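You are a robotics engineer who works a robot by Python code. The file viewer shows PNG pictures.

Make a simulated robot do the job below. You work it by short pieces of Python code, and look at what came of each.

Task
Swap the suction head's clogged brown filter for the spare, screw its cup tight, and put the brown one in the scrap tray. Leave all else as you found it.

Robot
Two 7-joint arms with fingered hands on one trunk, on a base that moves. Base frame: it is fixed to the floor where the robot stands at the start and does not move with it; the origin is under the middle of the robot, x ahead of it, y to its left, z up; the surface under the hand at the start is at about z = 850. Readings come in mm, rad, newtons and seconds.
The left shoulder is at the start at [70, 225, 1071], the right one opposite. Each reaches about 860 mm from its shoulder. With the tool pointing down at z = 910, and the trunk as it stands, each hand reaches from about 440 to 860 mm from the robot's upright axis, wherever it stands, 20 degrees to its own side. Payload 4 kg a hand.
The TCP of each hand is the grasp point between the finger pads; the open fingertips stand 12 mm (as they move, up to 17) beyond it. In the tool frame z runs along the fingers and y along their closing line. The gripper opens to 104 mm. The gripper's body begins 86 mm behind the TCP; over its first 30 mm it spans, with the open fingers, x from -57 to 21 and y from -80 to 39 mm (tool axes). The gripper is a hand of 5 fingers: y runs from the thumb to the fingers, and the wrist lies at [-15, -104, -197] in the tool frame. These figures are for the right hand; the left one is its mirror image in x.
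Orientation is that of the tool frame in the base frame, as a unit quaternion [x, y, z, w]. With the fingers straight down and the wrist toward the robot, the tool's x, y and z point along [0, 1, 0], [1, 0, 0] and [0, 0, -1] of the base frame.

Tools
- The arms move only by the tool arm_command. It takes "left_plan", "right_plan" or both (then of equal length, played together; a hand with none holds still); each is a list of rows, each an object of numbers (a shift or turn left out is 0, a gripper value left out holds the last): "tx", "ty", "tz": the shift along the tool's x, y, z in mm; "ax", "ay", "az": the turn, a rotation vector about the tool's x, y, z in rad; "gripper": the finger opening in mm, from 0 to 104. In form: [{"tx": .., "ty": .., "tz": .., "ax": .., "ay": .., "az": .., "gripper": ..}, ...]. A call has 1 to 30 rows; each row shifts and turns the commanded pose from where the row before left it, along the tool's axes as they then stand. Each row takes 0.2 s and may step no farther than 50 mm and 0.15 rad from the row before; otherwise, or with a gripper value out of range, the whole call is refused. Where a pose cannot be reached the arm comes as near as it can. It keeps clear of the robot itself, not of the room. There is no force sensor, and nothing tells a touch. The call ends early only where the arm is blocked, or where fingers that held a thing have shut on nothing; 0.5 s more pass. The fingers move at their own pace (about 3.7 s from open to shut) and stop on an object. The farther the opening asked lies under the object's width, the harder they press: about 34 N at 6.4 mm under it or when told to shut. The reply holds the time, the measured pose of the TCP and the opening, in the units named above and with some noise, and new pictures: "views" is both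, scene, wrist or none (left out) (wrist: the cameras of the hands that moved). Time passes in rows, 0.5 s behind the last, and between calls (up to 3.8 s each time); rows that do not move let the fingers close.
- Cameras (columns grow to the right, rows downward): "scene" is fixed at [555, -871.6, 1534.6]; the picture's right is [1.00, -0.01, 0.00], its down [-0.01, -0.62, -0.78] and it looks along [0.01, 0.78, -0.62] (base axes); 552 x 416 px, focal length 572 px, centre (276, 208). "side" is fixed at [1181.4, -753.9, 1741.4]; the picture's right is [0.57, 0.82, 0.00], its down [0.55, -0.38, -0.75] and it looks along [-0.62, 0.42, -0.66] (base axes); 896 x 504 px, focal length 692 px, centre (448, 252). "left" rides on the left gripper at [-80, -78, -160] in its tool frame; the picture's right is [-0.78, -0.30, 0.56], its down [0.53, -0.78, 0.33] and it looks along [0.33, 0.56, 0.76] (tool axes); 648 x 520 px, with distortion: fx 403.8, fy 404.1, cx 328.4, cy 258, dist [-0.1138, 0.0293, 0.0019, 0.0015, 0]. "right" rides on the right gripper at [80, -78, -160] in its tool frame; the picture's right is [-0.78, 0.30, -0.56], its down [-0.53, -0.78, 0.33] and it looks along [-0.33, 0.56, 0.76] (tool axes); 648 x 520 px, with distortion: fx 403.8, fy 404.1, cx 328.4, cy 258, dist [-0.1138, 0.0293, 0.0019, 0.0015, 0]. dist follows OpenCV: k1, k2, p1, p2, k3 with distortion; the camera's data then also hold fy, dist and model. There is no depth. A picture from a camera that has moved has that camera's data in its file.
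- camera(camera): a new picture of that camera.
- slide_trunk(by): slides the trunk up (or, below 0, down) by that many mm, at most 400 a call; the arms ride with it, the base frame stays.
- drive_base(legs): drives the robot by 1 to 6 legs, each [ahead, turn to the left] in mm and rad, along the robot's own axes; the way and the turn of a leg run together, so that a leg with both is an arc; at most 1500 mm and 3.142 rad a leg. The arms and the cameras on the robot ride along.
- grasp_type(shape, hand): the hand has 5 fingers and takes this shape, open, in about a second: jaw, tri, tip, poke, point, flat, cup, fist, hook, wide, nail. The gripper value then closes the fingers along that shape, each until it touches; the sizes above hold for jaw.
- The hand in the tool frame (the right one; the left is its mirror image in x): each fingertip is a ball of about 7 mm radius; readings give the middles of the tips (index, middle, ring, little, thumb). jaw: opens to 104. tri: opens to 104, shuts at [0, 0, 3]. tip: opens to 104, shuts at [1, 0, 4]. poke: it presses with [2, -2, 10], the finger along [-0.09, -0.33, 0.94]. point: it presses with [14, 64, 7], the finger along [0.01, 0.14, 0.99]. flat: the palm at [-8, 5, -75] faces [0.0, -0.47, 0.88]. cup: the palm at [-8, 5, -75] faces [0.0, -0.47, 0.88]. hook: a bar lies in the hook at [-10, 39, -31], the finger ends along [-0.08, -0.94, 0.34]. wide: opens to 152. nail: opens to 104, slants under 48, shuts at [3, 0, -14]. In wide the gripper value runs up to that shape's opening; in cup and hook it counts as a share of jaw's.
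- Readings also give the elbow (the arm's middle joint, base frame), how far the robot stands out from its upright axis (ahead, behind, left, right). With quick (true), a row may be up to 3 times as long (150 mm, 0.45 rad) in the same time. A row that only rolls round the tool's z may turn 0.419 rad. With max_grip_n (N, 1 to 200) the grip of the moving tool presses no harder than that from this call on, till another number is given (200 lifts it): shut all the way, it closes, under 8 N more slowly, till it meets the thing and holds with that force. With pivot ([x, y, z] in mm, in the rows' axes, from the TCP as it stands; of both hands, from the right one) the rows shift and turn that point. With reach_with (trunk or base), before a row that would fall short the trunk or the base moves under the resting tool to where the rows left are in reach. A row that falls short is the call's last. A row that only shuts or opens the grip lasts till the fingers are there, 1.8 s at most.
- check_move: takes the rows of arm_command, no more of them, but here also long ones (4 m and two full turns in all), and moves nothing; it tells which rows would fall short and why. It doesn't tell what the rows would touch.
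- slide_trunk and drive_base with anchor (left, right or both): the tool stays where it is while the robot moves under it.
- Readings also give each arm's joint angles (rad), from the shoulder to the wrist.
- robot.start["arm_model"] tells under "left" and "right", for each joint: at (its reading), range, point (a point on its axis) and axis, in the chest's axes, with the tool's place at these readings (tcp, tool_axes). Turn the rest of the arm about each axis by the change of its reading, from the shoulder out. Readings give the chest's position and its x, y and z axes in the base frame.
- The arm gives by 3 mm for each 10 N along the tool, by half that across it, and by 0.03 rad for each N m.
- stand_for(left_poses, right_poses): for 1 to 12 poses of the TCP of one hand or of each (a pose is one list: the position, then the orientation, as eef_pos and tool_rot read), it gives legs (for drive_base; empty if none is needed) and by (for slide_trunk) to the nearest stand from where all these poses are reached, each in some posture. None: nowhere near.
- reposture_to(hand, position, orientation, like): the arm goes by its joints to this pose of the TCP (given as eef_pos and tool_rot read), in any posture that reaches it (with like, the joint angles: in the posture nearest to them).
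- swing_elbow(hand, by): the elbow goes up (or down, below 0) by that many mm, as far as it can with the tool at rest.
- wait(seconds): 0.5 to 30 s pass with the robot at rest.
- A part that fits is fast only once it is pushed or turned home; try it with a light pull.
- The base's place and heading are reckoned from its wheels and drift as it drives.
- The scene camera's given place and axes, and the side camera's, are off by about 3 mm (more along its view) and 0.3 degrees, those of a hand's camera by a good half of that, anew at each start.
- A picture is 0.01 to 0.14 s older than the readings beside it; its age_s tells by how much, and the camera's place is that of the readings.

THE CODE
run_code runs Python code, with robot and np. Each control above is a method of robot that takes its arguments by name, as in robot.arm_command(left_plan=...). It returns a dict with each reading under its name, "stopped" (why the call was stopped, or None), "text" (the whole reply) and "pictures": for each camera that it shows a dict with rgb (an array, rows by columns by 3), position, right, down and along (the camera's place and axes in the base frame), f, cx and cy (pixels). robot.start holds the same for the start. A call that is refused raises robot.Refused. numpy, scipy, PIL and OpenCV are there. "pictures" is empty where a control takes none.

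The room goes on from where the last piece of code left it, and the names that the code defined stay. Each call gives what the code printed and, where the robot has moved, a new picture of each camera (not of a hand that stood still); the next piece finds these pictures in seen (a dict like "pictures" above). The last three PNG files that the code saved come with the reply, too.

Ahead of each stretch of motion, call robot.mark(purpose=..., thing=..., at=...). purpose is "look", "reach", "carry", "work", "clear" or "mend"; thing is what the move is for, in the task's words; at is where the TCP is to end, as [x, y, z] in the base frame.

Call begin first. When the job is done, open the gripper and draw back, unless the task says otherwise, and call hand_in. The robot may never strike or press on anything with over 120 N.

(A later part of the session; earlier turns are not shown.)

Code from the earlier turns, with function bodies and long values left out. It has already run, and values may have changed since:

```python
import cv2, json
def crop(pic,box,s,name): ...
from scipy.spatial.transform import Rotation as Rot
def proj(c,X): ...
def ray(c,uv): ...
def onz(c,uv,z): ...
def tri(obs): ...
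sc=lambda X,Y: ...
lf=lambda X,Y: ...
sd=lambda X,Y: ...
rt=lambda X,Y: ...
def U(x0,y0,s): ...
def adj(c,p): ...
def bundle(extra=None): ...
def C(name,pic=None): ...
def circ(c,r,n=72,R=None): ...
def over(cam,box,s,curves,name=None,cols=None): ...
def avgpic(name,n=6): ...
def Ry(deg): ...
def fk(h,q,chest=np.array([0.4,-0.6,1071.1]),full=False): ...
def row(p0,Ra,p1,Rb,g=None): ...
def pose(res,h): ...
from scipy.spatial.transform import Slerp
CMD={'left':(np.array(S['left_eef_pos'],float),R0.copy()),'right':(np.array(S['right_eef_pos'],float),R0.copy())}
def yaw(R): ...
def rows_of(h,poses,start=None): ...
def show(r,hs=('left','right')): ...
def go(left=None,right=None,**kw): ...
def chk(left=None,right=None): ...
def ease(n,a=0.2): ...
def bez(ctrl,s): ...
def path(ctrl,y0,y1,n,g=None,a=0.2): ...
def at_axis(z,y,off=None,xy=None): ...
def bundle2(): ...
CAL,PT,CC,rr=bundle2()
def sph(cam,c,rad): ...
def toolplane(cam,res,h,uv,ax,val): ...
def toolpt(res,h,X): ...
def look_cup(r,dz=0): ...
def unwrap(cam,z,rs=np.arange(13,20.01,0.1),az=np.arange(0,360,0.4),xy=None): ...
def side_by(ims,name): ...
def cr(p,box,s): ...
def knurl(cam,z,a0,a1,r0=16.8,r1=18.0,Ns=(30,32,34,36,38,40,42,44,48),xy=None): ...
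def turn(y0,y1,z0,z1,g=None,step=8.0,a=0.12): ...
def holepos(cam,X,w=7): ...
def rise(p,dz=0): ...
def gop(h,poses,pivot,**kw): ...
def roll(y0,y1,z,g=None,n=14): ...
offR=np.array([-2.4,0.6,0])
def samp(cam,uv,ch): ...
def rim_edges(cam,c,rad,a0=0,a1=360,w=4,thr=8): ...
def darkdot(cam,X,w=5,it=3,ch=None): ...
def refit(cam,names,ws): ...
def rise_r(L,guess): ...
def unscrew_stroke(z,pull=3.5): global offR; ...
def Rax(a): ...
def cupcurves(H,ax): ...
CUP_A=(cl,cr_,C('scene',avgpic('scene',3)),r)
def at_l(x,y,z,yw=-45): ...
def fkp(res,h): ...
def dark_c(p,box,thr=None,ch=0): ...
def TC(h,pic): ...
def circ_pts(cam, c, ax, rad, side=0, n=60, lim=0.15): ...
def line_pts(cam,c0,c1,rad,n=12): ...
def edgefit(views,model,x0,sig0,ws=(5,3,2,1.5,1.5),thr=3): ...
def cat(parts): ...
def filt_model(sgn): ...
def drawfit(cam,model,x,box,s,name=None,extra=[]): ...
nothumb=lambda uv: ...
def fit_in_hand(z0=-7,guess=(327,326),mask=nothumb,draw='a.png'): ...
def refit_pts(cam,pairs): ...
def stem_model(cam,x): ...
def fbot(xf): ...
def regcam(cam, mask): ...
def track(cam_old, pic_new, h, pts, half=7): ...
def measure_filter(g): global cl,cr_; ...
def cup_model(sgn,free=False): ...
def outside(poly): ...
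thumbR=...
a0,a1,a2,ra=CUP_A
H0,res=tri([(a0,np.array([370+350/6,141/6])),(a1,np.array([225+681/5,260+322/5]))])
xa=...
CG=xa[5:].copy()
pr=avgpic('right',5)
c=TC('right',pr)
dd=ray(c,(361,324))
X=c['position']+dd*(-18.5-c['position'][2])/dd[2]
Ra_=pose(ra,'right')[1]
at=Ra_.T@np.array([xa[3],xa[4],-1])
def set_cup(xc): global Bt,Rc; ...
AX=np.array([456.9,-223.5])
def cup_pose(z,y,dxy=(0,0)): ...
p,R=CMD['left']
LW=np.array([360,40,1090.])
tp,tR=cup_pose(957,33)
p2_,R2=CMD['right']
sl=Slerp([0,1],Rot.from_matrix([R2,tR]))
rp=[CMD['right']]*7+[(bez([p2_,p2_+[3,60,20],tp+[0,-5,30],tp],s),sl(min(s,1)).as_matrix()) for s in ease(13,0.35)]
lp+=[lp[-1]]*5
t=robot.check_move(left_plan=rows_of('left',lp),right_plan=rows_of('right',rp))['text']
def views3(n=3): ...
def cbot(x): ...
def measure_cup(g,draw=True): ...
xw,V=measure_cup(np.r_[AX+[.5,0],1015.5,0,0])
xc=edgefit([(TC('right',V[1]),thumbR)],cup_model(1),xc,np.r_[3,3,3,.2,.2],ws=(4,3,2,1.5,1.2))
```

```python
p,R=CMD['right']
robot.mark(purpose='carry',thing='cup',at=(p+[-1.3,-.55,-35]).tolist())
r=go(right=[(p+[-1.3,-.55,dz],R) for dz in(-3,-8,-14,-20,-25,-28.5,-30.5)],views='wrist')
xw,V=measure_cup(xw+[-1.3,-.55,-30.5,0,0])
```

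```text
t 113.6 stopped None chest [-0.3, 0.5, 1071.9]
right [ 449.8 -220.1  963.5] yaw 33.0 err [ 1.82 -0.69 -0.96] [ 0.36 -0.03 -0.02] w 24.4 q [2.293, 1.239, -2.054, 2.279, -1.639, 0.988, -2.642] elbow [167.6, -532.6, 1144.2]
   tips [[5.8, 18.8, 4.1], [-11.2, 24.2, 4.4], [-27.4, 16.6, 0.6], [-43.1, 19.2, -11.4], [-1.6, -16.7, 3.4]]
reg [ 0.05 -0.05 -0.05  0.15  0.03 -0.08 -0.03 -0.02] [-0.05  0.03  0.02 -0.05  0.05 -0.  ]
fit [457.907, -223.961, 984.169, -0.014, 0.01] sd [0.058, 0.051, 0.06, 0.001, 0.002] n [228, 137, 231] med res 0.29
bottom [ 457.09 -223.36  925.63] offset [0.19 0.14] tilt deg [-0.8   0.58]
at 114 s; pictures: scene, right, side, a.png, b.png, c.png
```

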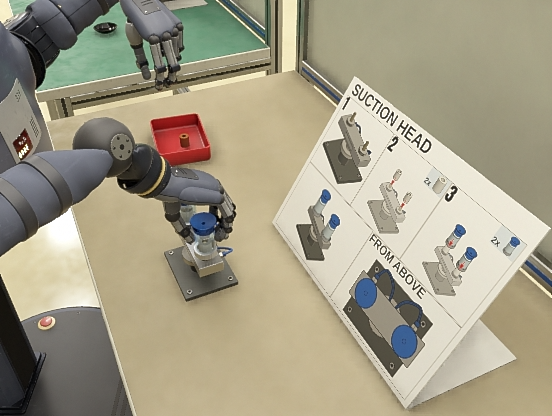

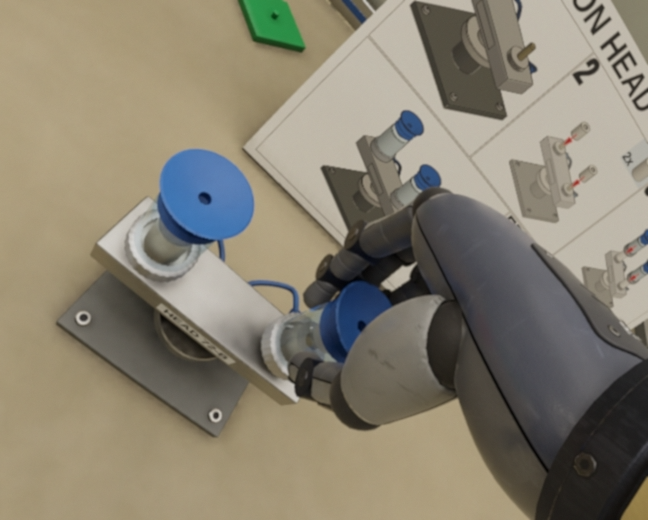

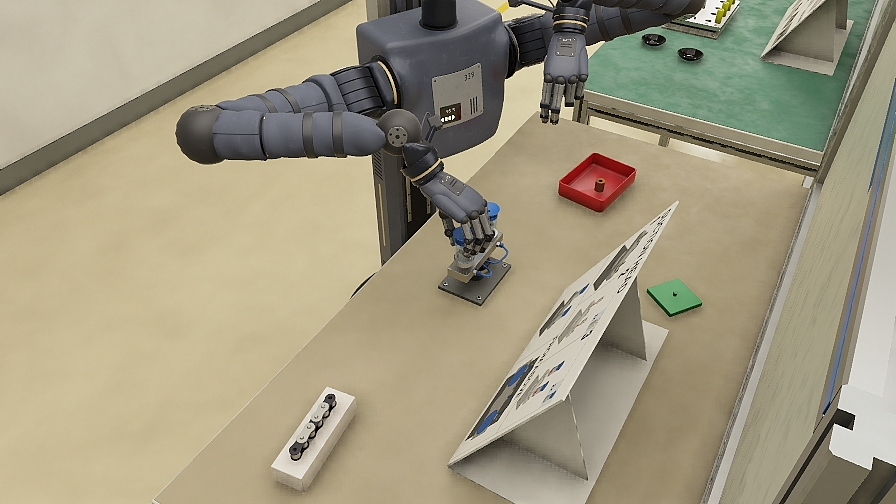

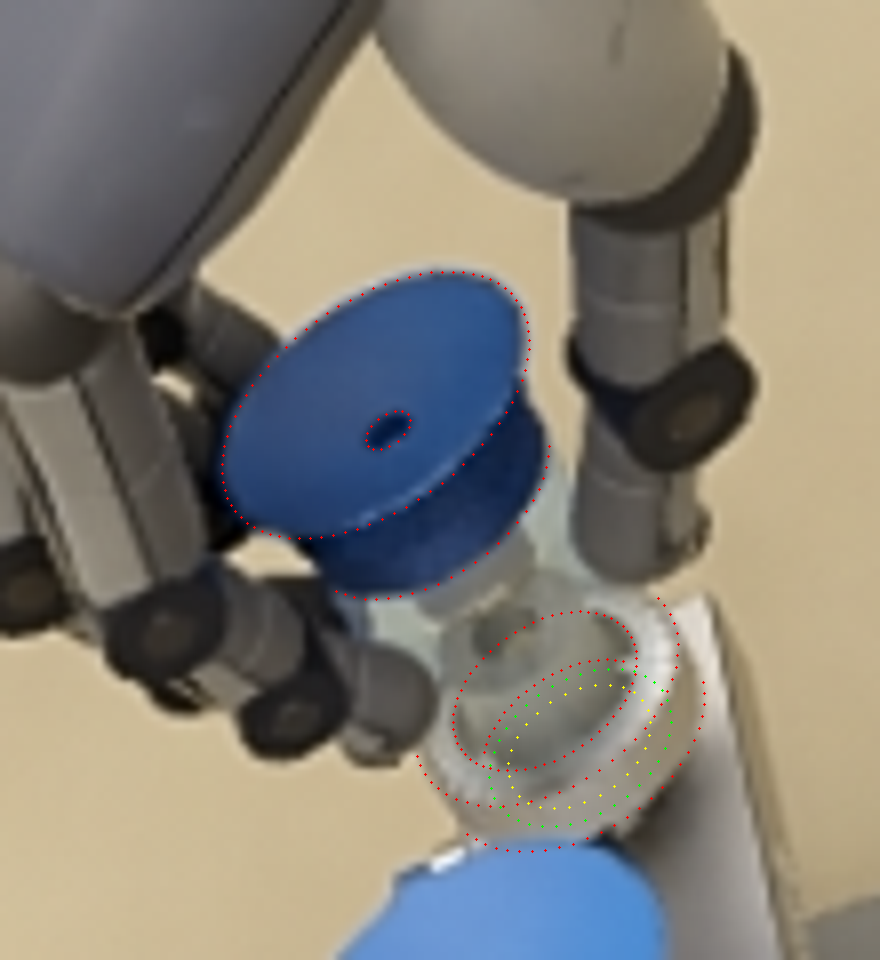

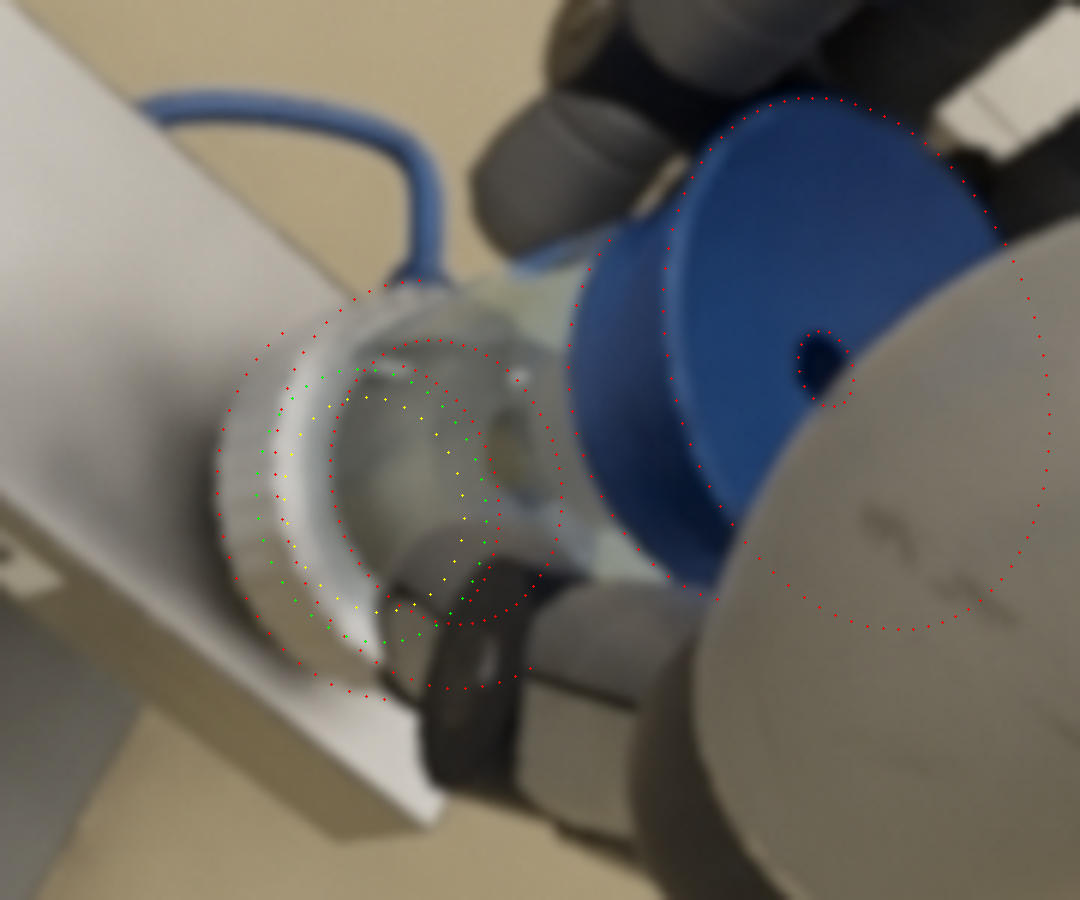

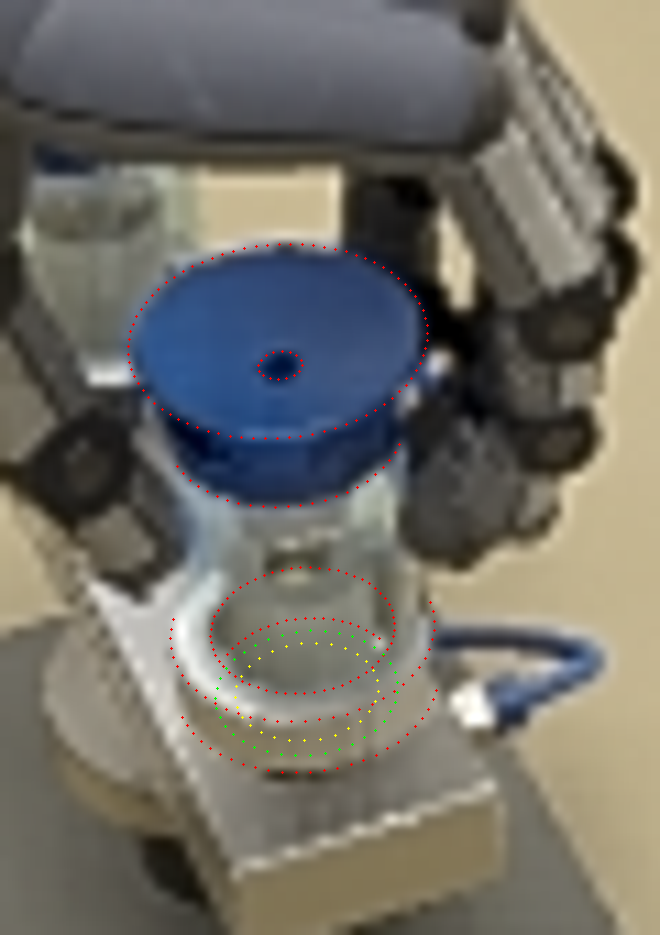

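```python
p,R=CMD['right']
r=go(right=[(p+[-.2,0,dz],R) for dz in(-1.5,-3,-4)],views='wrist')
xw,V=measure_cup(xw+[-.3,0,-2.5,0,0])
xc=edgefit([(TC('right',V[1]),thumbR)],cup_model(1),xc,np.r_[3,3,3,.2,.2],ws=(4,3,2,1.5,1.2))
```

```text
t 114.7 stopped None chest [-0.5, 0.7, 1071.9]
right [ 449.  -219.   961.8] yaw 33.0 err [1.22 0.41 1.34] [ 0.31 -0.13 -0.12] w 24.6 q [2.286, 1.243, -2.056, 2.285, -1.651, 0.983, -2.637] elbow [169.2, -532.7, 1145.5]
   tips [[5.8, 18.8, 4.1], [-11.9, 22.5, 3.4], [-27.4, 16.6, 0.6], [-43.1, 19.2, -11.4], [0.8, -16.5, 3.1]]
reg [ 0.03 -0.08 -0.09  0.14  0.09 -0.02 -0.03 -0.05] [-0.09  0.01  0.06 -0.07  0.05  0.04]
fit [456.611, -223.342, 981.957, 0.005, -0.002] sd [0.056, 0.047, 0.057, 0.001, 0.001] n [221, 136, 227] med res 0.20
bottom [ 456.89 -223.45  923.41] offset [-0.01  0.05] tilt deg [ 0.28 -0.11]
fit [-8.941, 4.647, -20.601, 0.065, -0.043] sd [0.156, 0.202, 0.335, 0.002, 0.002] n [135] med res 0.20
at 115 s; pictures: scene, right, side, a.png, b.png, c.png
```

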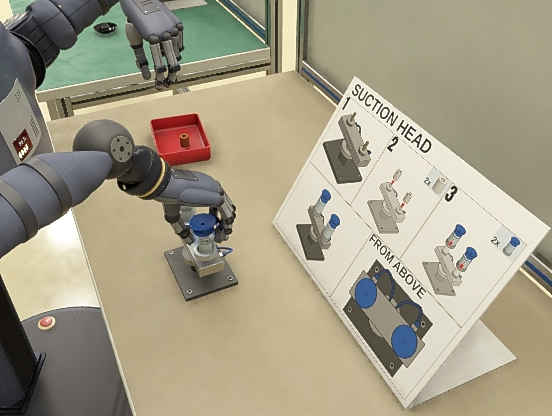

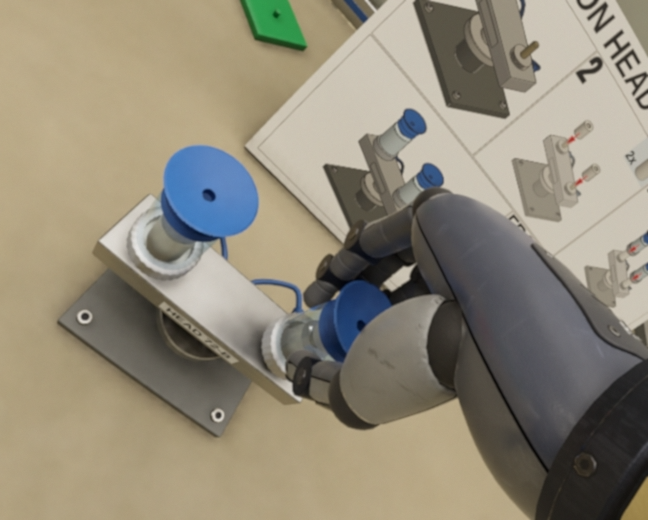

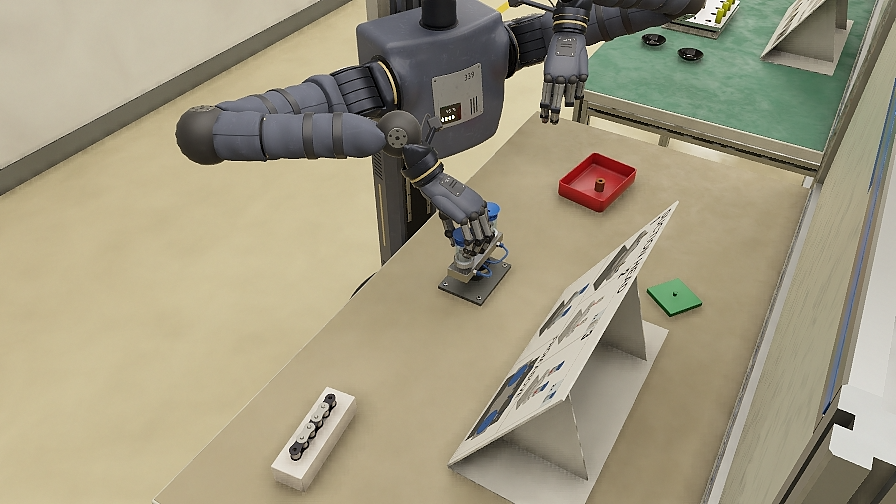

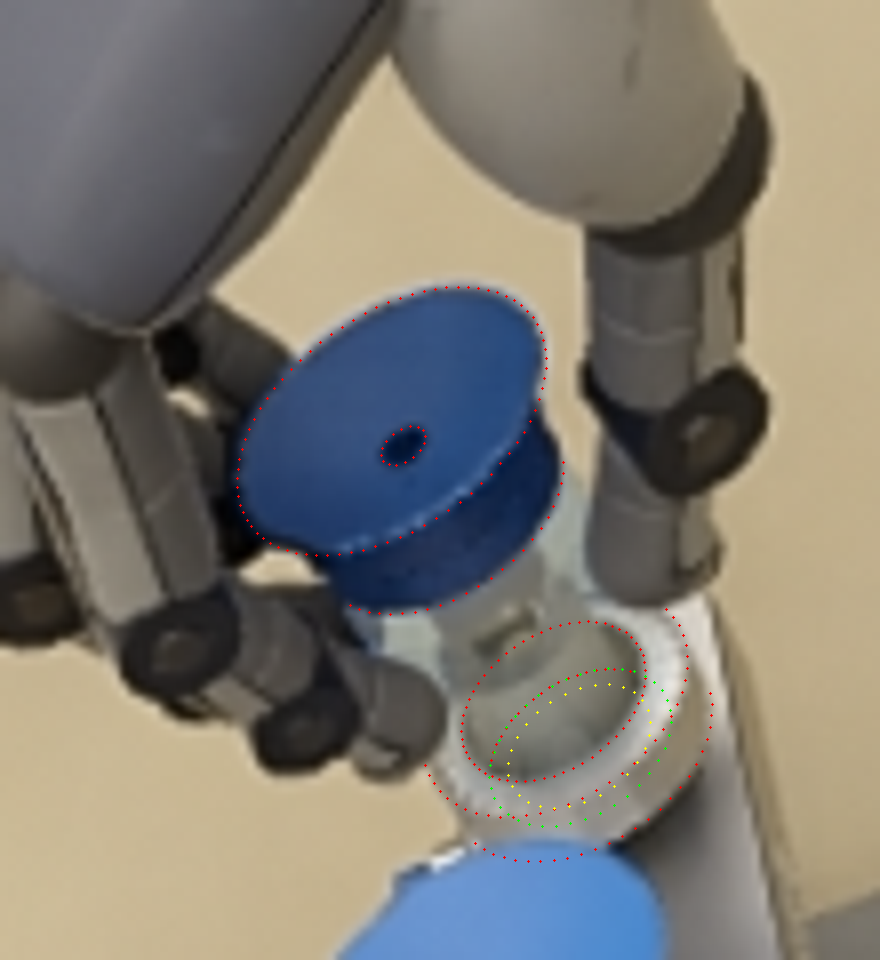

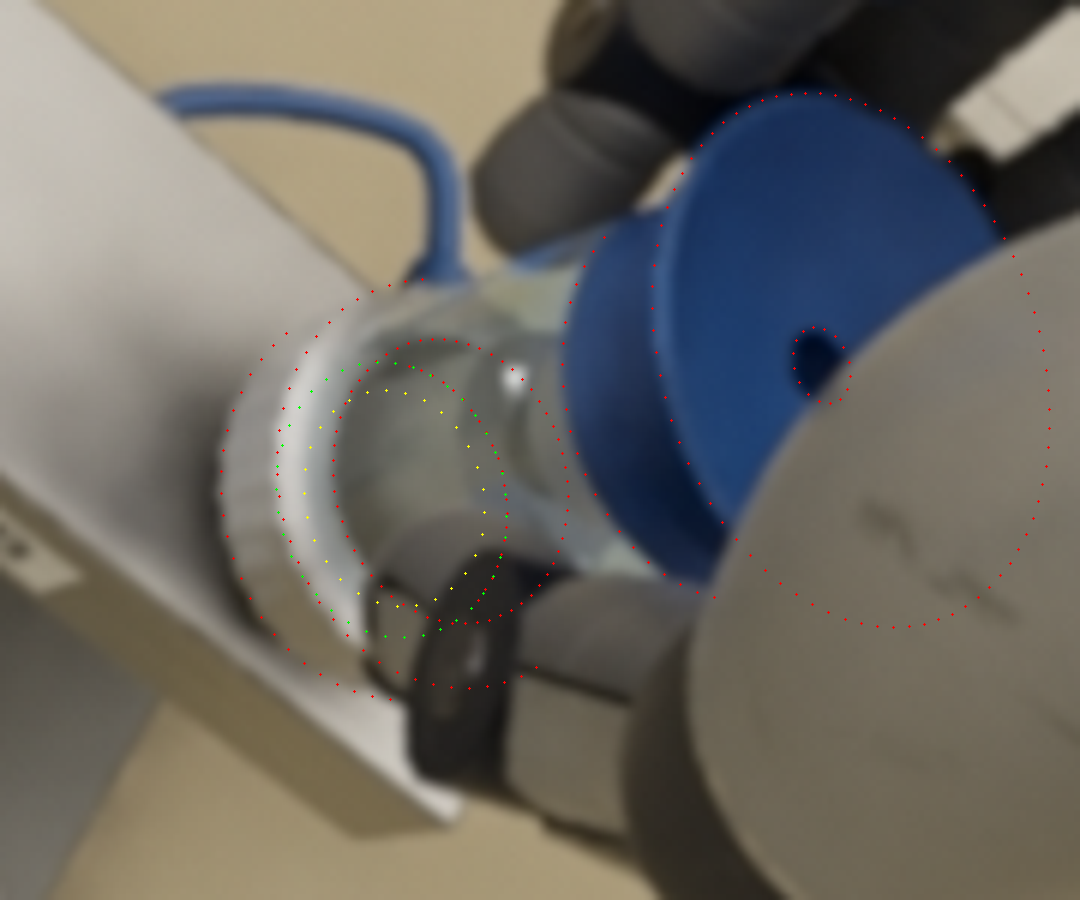

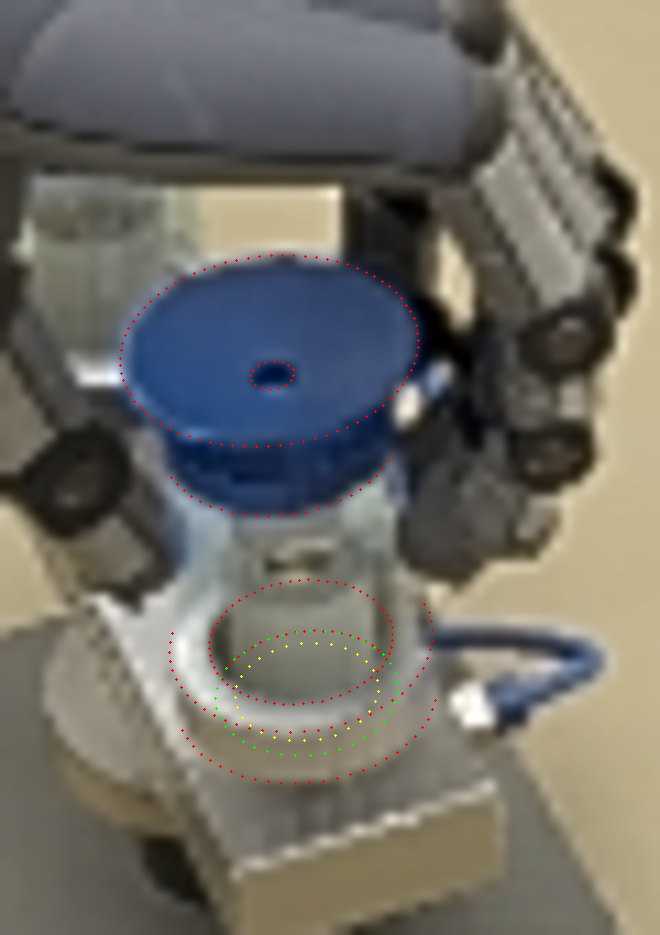

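```python
CMD['right']=(CMD['right'][0]+[1.2,0.2,0],CMD['right'][1])
def about_axis(total,dz,a=0.15,g=None):
    p,R=CMD['right']; c=np.r_[AX,0]; n=max(3,int(abs(total)/8))
    while np.max(np.diff(np.r_[0,ease(n,a)]))*abs(total)>8.5: n+=1
    out=[]
    for s in ease(n,a):
        Z=Rot.from_euler('z',total*s,degrees=True).as_matrix(); out.append((c+Z@(p-c)+[0,0,dz*s],Z@R,g))
    return out
def zmodel(cam,x): return cup_model(-1)(cam,np.r_[x[:3],0,0])
def state(zg,draw=True):
    cl,e0=refit(C('left',avgpic('left',4)),['ohole','s1','s3','s4'],[6,4,4,4]); cs=C('scene',avgpic('scene',4))
    x=edgefit([(cl,None),(cs,None)],cup_model(-1),np.r_[AX,zg,0,0],np.r_[1,1,2,.02,.02],ws=(2,1.5,1.2,1.2))
    k=knurl(cl,x[2]-CG[2],20,110,Ns=(32,),xy=AX)[32]; k2=knurl(cl,x[2]-CG[2],110,220,Ns=(32,),xy=AX)[32]
    print('H %.2f'%x[2],'knurl',[float(v) for v in k+k2])
    if draw: drawfit(cl,cup_model(-1),x,(370,15,480,135),8,'a.png'); drawfit(cs,cup_model(-1),x,(178,200,238,275),11,'c.png')
    return x,cl
x,cl=state(982,False)
rp=about_axis(-183,-1.0)
t=robot.check_move(right_plan=rows_of('right',rp))['text']; print(len(rp),t)
if t.startswith('every row'):
    robot.mark(purpose='work',thing='cup',at=rp[-1][0].tolist())
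    r=go(right=rp,views='both')
    x,cl=state(981.3)
    over(C('right',r['pictures']['right']),(200,230,400,450),4,[],'b.png')
```

```text
fit [456.786, -223.397, 981.97, 0.004, -0.004] sd [0.074, 0.07, 0.06, 0.002, 0.002] n [221, 231] med res 0.20
H 981.97 knurl [3.68, 1.58, 2.98, 2.29]
25 every row is in reach
right fingertips at the last pose, as now bent (base frame): [[451.0, -244.0, 955.0], [439.0, -231.0, 958.0], [436.0, -215.0, 962.0], [427.0, -202.0, 975.0], [479.0, -222.0, 955.0]]
t 119.9 stopped None chest [-1.0, -0.1, 1071.5]
right [ 463.1 -229.4  959.9] yaw -150.1 err [-1.48 -1.2   0.44] [-0.1   0.28 -0.21] w 24.6 q [2.176, 0.461, -2.279, 1.475, -0.775, 1.941, 0.187] elbow [324.9, -357.3, 1231.0]
   tips [[5.7, 18.6, 4.2], [-11.4, 23.9, 4.3], [-27.4, 16.6, 0.6], [-43.5, 18.8, -12.3], [0.1, -15.7, 2.0]]
fit [456.703, -223.258, 981.156, 0.006, -0.006] sd [0.104, 0.073, 0.065, 0.003, 0.002] n [196, 212] med res 0.22
H 981.16 knurl [3.74, 2.47, 2.12, 2.64]
at 120 s; pictures: scene, right, side, a.png, c.png, b.png
```

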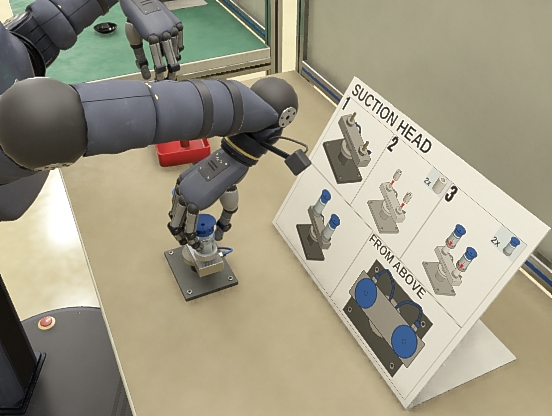

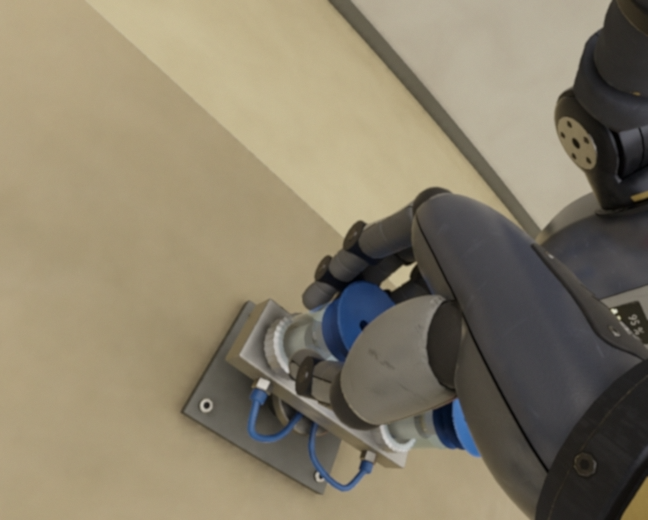

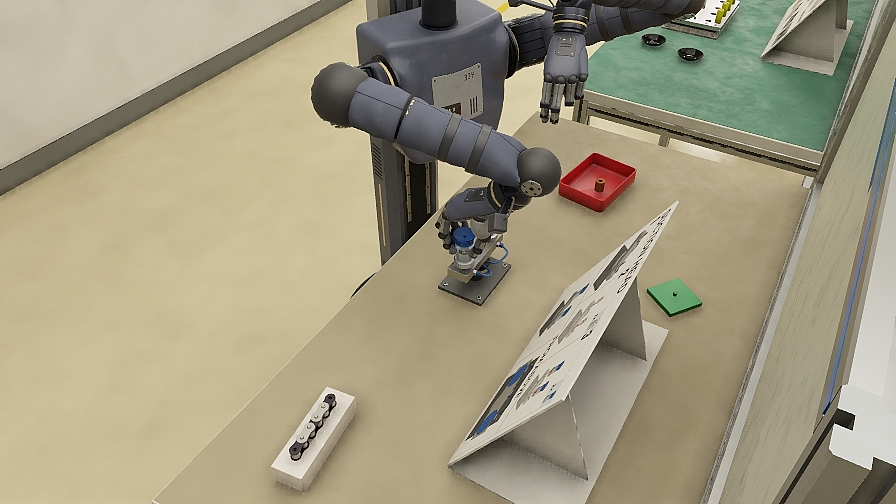

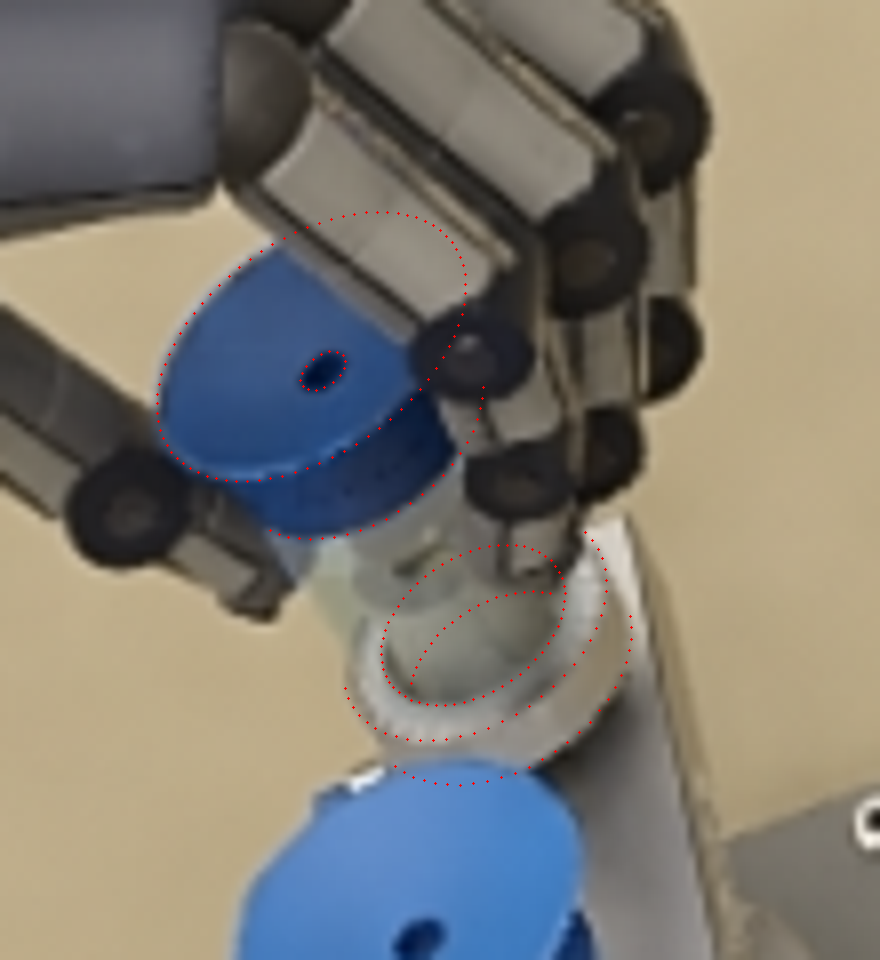

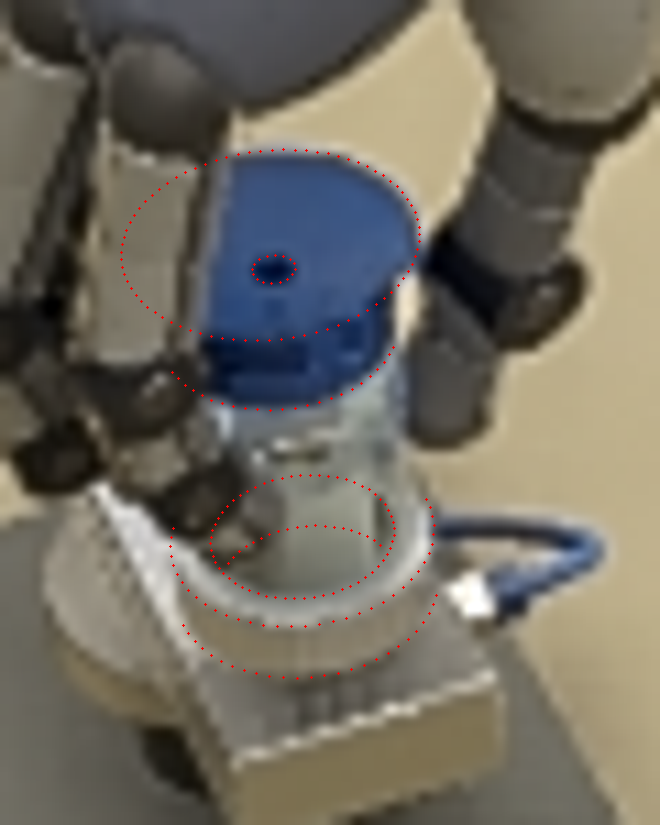

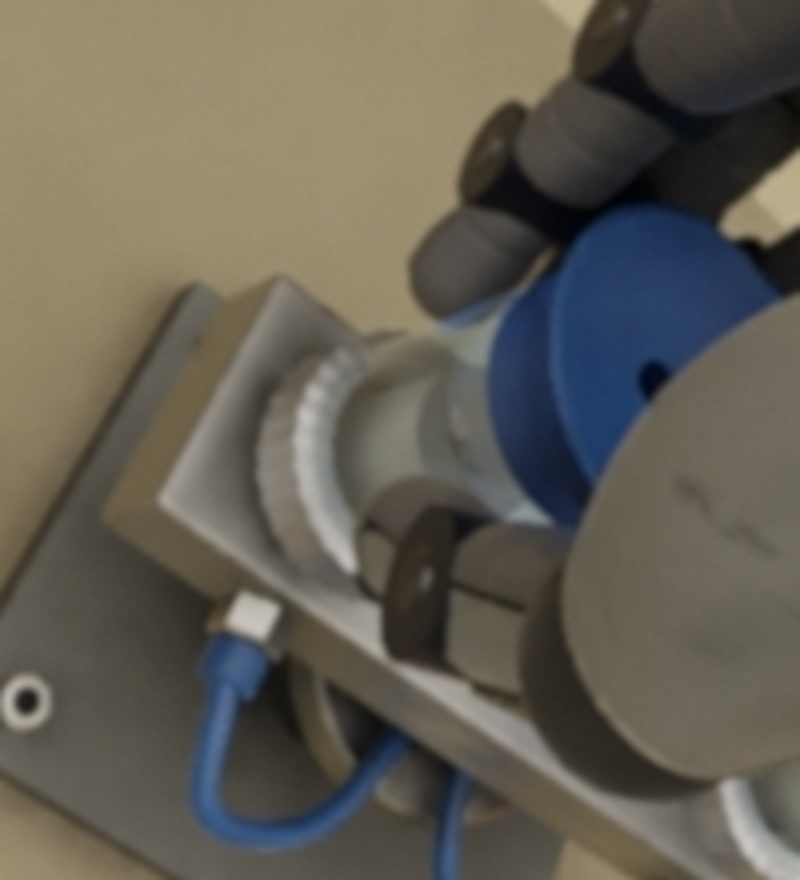

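```python
c00,_=refit(CC['l1'],['ohole','s1','s3','s4'],[6,4,4,4])
x00=edgefit([(c00,None),(CC['scene'],None)],cup_model(-1),np.r_[AX,977.4,0,0],np.r_[1,1,2,.02,.02],ws=(2,1.5,1.2,1.2))
print('tight at start: H',x00[2],knurl(c00,x00[2]-CG[2],20,110,Ns=(32,),xy=AX),knurl(c00,x00[2]-CG[2],110,220,Ns=(32,),xy=AX))
bx,by=AX
def regrip_cw(z,y0,force=15,y1=35):
    global offR
    offR=np.array([-1.8,0.6,0])
    robot.mark(purpose='reach',thing='cup',at=at_axis(z,y1).tolist())
    rp=[CMD['right']+(45,),(at_axis(z,y0+3),Ry(y0+3))]+roll(y0+3,y1,z)+[(at_axis(z,y1),Ry(y1),0)]
    return gop('right',rp,offR,max_grip_n=force,views='wrist')
def stroke_cw(z,y0=35,y1=-155):
    global offR
    offR=np.array([-2.6,0.9,0]); z1=z+(y1-y0)*1.5/360
    robot.mark(purpose='work',thing='cup',at=at_axis(z1,y1).tolist())
    return go(right=turn(y0,y1,z,z1),views='both')
r0=regrip_cw(958.5,-150)
x,cl=state(981.2,False)
if not r0['stopped'] and abs(x[2]-981.16)<.4:
    r=stroke_cw(958.5)
    x,cl=state(980.4)
    over(C('right',r['pictures']['right']),(200,230,400,450),4,[],'b.png')
```

```text
fit [456.669, -223.226, 977.326, 0.002, -0.0] sd [0.064, 0.064, 0.059, 0.002, 0.002] n [214, 230] med res 0.19
tight at start: H 977.3264687270348 {32: (np.float64(4.25), np.float64(10.94))} {32: (np.float64(4.0), np.float64(11.05))}
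t 125.9 stopped None chest [-0.5, 0.6, 1072.7]
right [ 454.6 -223.8  959.1] yaw 35.1 err [-0.78 -1.43  0.6 ] [0.41 0.04 0.08] w 24.4 q [2.34, 1.216, -2.147, 2.199, -1.494, 0.937, -2.775] elbow [173.5, -529.9, 1153.7]
   tips [[6.3, 18.9, 4.0], [-10.9, 18.5, 4.0], [-26.6, 11.9, 0.2], [-43.1, 14.9, -12.3], [1.0, -19.8, 2.3]]
fit [456.94, -223.318, 981.417, 0.004, -0.003] sd [0.084, 0.073, 0.065, 0.002, 0.002] n [218, 227] med res 0.20
H 981.42 knurl [2.0, 0.85, 2.82, 1.73]
t 131.2 stopped None chest [-0.2, 0.4, 1070.6]
right [ 457.7 -225.9  957.9] yaw -154.9 err [-1.11 -0.42  0.19] [-0.32  0.34  0.07] w 22.1 q [2.213, 0.468, -2.299, 1.543, -0.761, 1.873, 0.321] elbow [320.2, -359.9, 1240.0]
   tips [[6.3, 18.9, 4.0], [-12.7, 18.9, 3.9], [-26.6, 11.9, 0.2], [-42.7, 13.9, -12.1], [0.1, -20.1, 2.0]]
fit [456.909, -223.265, 980.321, 0.004, -0.008] sd [0.093, 0.078, 0.067, 0.003, 0.003] n [177, 227] med res 0.25
H 980.32 knurl [3.34, 4.78, 1.33, 4.56]
at 131 s; pictures: scene, right, side, a.png, c.png, b.png
```

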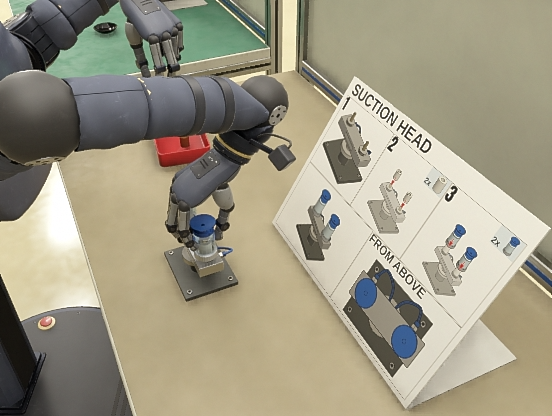

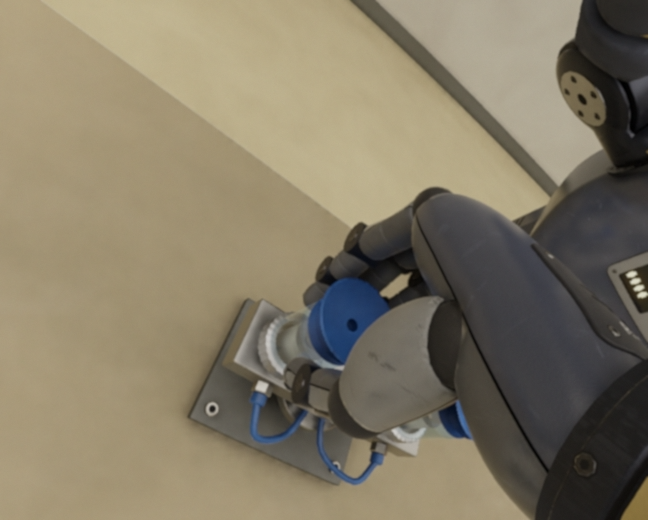

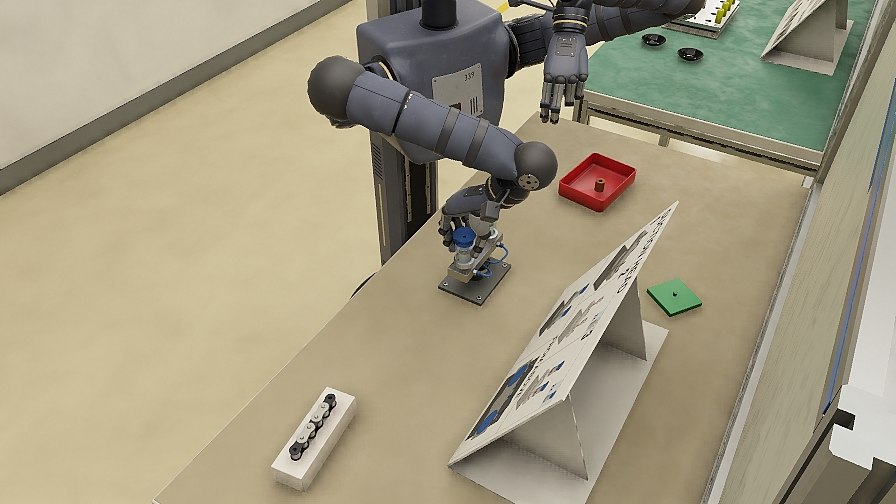

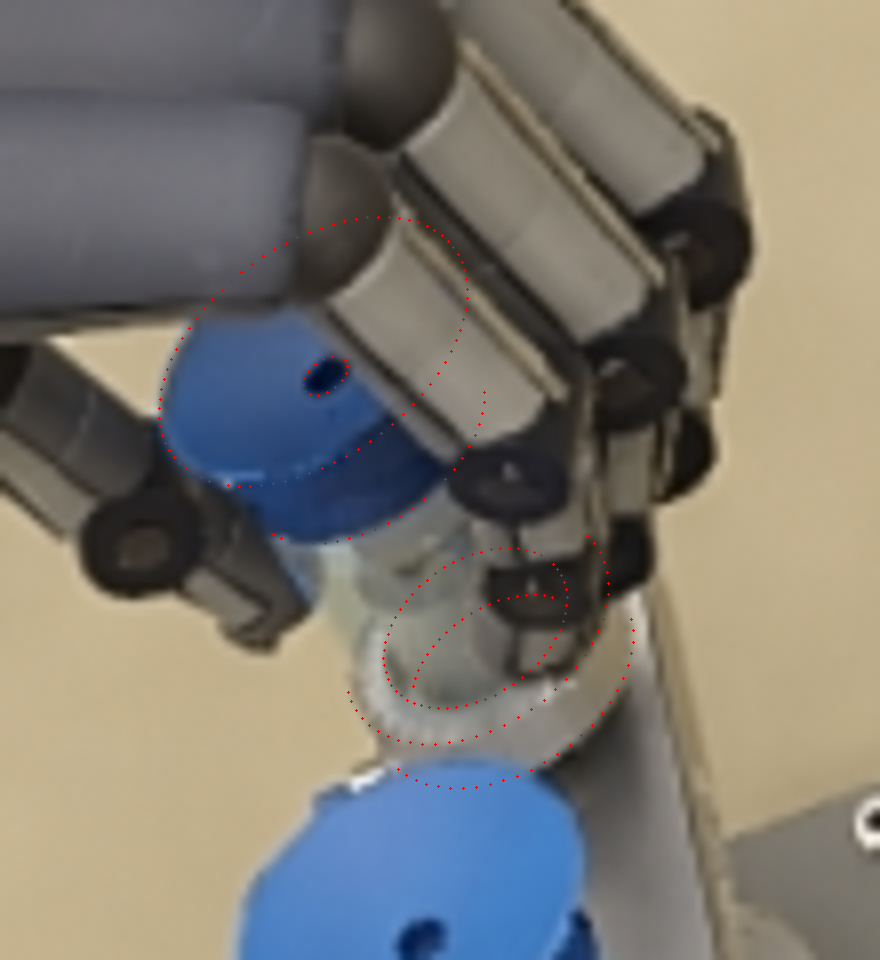

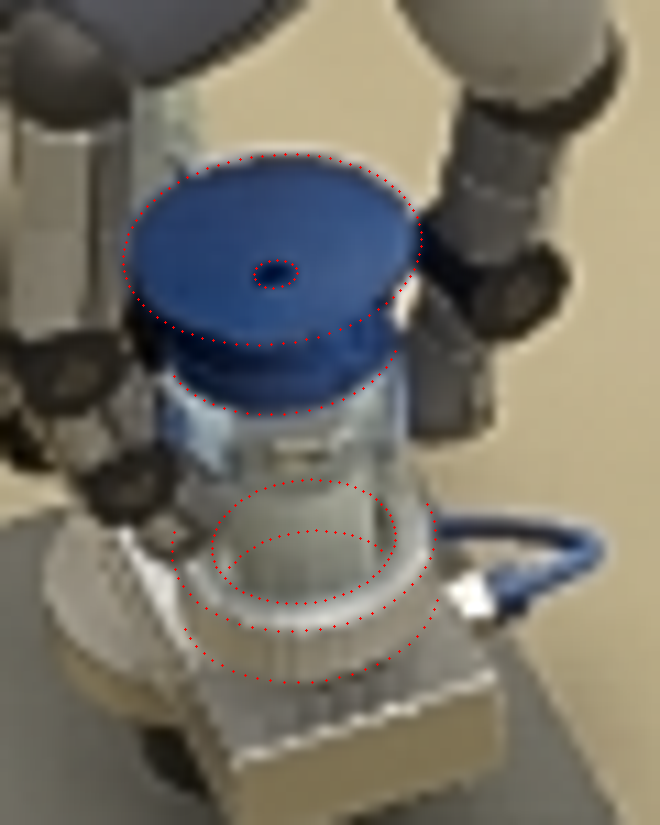

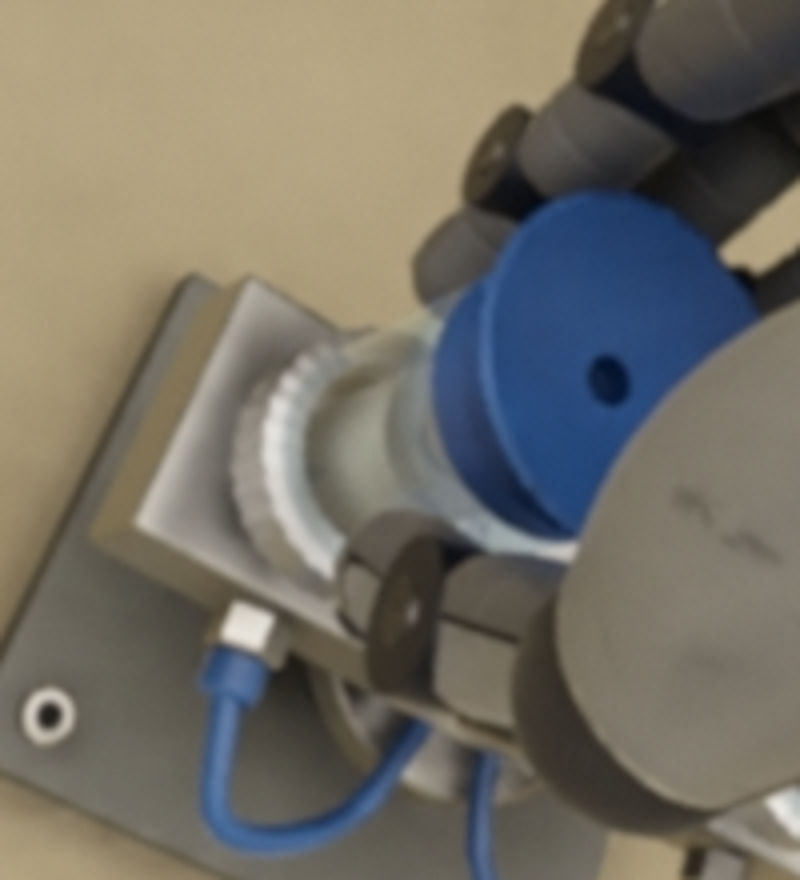

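```python
Hh=980.32
for i in range(3):
    z=Hh-22.8
    r0=regrip_cw(z,-155)
    if r0['stopped'] or not 18<r0['right_width']<30: break
    state(Hh,False)
    r=stroke_cw(z)
    x,cl=state(Hh-.8)
    ok=(not r['stopped']) and .45<Hh-x[2]<1.15 and np.linalg.norm(pose(r,'right')[0]-CMD['right'][0])<4
    Hh=x[2]
    if not ok: break
over(C('right',r['pictures']['right']),(200,230,400,450),4,[],'b.png')
```

```text
t 137.3 stopped None chest [1.1, 0.3, 1069.6]
right [ 455.5 -225.5  957.8] yaw 35.2 err [ 0.12 -3.13  0.28] [-0.05 -0.1   0.23] w 24.5 q [2.327, 1.22, -2.128, 2.197, -1.497, 0.949, -2.78] elbow [170.7, -528.5, 1149.6]
   tips [[5.9, 20.4, 3.6], [-10.7, 18.3, 4.2], [-26.8, 13.4, -0.1], [-43.1, 16.1, -11.5], [-1.0, -20.1, 2.5]]
fit [456.723, -223.203, 980.404, 0.004, -0.004] sd [0.075, 0.07, 0.061, 0.002, 0.002] n [210, 227] med res 0.20
H 980.40 knurl [2.15, 4.45, 3.06, 4.68]
t 142.5 stopped None chest [-0.5, 1.4, 1072.3]
right [ 456.  -224.1  956.2] yaw -154.8 err [-2.81  1.38 -0.53] [0.06 0.1  0.16] w 22.1 q [2.21, 0.473, -2.29, 1.548, -0.764, 1.868, 0.323] elbow [320.6, -360.9, 1240.0]
   tips [[5.9, 19.7, 4.3], [-10.7, 18.3, 4.2], [-26.9, 12.6, -1.0], [-43.5, 15.1, -12.4], [-1.0, -20.1, 2.5]]
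fit [456.68, -223.317, 979.495, -0.0, -0.008] sd [0.099, 0.078, 0.064, 0.003, 0.003] n [164, 228] med res 0.21
H 979.49 knurl [3.66, 7.32, 0.97, 2.91]
t 148.6 stopped None chest [-0.6, 0.2, 1071.5]
right [ 456.1 -224.4  958. ] yaw 35.0 err [ 0.72 -2.03  1.31] [ 0.    0.   -0.03] w 24.9 q [2.314, 1.22, -2.117, 2.196, -1.503, 0.951, -2.775] elbow [172.2, -527.2, 1152.6]
   tips [[5.9, 19.7, 4.3], [-10.7, 18.3, 4.2], [-27.4, 13.8, 1.0], [-42.3, 15.6, -13.2], [-1.0, -20.1, 2.5]]
fit [457.158, -223.357, 979.778, 0.006, -0.006] sd [0.091, 0.077, 0.066, 0.002, 0.002] n [208, 225] med res 0.21
H 979.78 knurl [2.48, 5.13, 2.15, 7.4]
t 154.1 stopped None chest [0.1, 0.7, 1070.8]
right [ 456.4 -225.9  957.4] yaw -154.8 err [-2.41 -0.42  1.5 ] [-0.23  0.28  0.22] w 22.2 q [2.211, 0.471, -2.295, 1.546, -0.763, 1.869, 0.323] elbow [318.8, -359.3, 1241.2]
   tips [[5.9, 19.7, 4.3], [-10.1, 17.9, 4.2], [-26.5, 13.6, -0.8], [-42.3, 15.6, -13.2], [-0.2, -19.9, 3.1]]
fit [456.895, -223.345, 978.642, -0.003, 0.002] sd [0.083, 0.071, 0.062, 0.002, 0.002] n [185, 233] med res 0.21
H 978.64 knurl [3.56, 10.86, 1.12, 10.6]
t 159.9 stopped None chest [1.1, 0.0, 1071.4]
right [ 455.8 -225.9  958. ] yaw 35.0 err [ 0.42 -3.53  2.16] [ 0.15 -0.21 -0.03] w 23.2 q [2.347, 1.222, -2.155, 2.197, -1.496, 0.935, -2.782] elbow [171.0, -526.2, 1152.1]
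   tips [[6.1, 20.0, 4.7], [-10.3, 17.5, 3.8], [-26.8, 13.3, 0.6], [-43.3, 16.8, -12.9], [-0.2, -19.9, 3.1]]
fit [456.939, -223.221, 978.84, 0.005, -0.006] sd [0.082, 0.071, 0.064, 0.002, 0.002] n [204, 226] med res 0.20
H 978.84 knurl [2.04, 9.96, 3.0, 10.97]
t 165.2 stopped None chest [-0.4, 0.3, 1071.0]
right [ 457.7 -224.5  956.9] yaw -154.8 err [-1.11  0.98  1.85] [0.22 0.13 0.22] w 22.0 q [2.204, 0.475, -2.283, 1.541, -0.766, 1.874, 0.323] elbow [319.5, -362.2, 1240.2]
   tips [[5.0, 21.0, 4.2], [-11.9, 18.8, 4.3], [-26.8, 13.3, 0.6], [-43.3, 16.8, -12.9], [-0.7, -19.6, 3.5]]
fit [456.765, -223.51, 977.885, -0.0, 0.0] sd [0.09, 0.076, 0.063, 0.003, 0.003] n [169, 226] med res 0.21
H 977.88 knurl [3.67, 3.9, 1.38, 3.87]
at 165 s; pictures: scene, side, a.png, c.png, b.png
```

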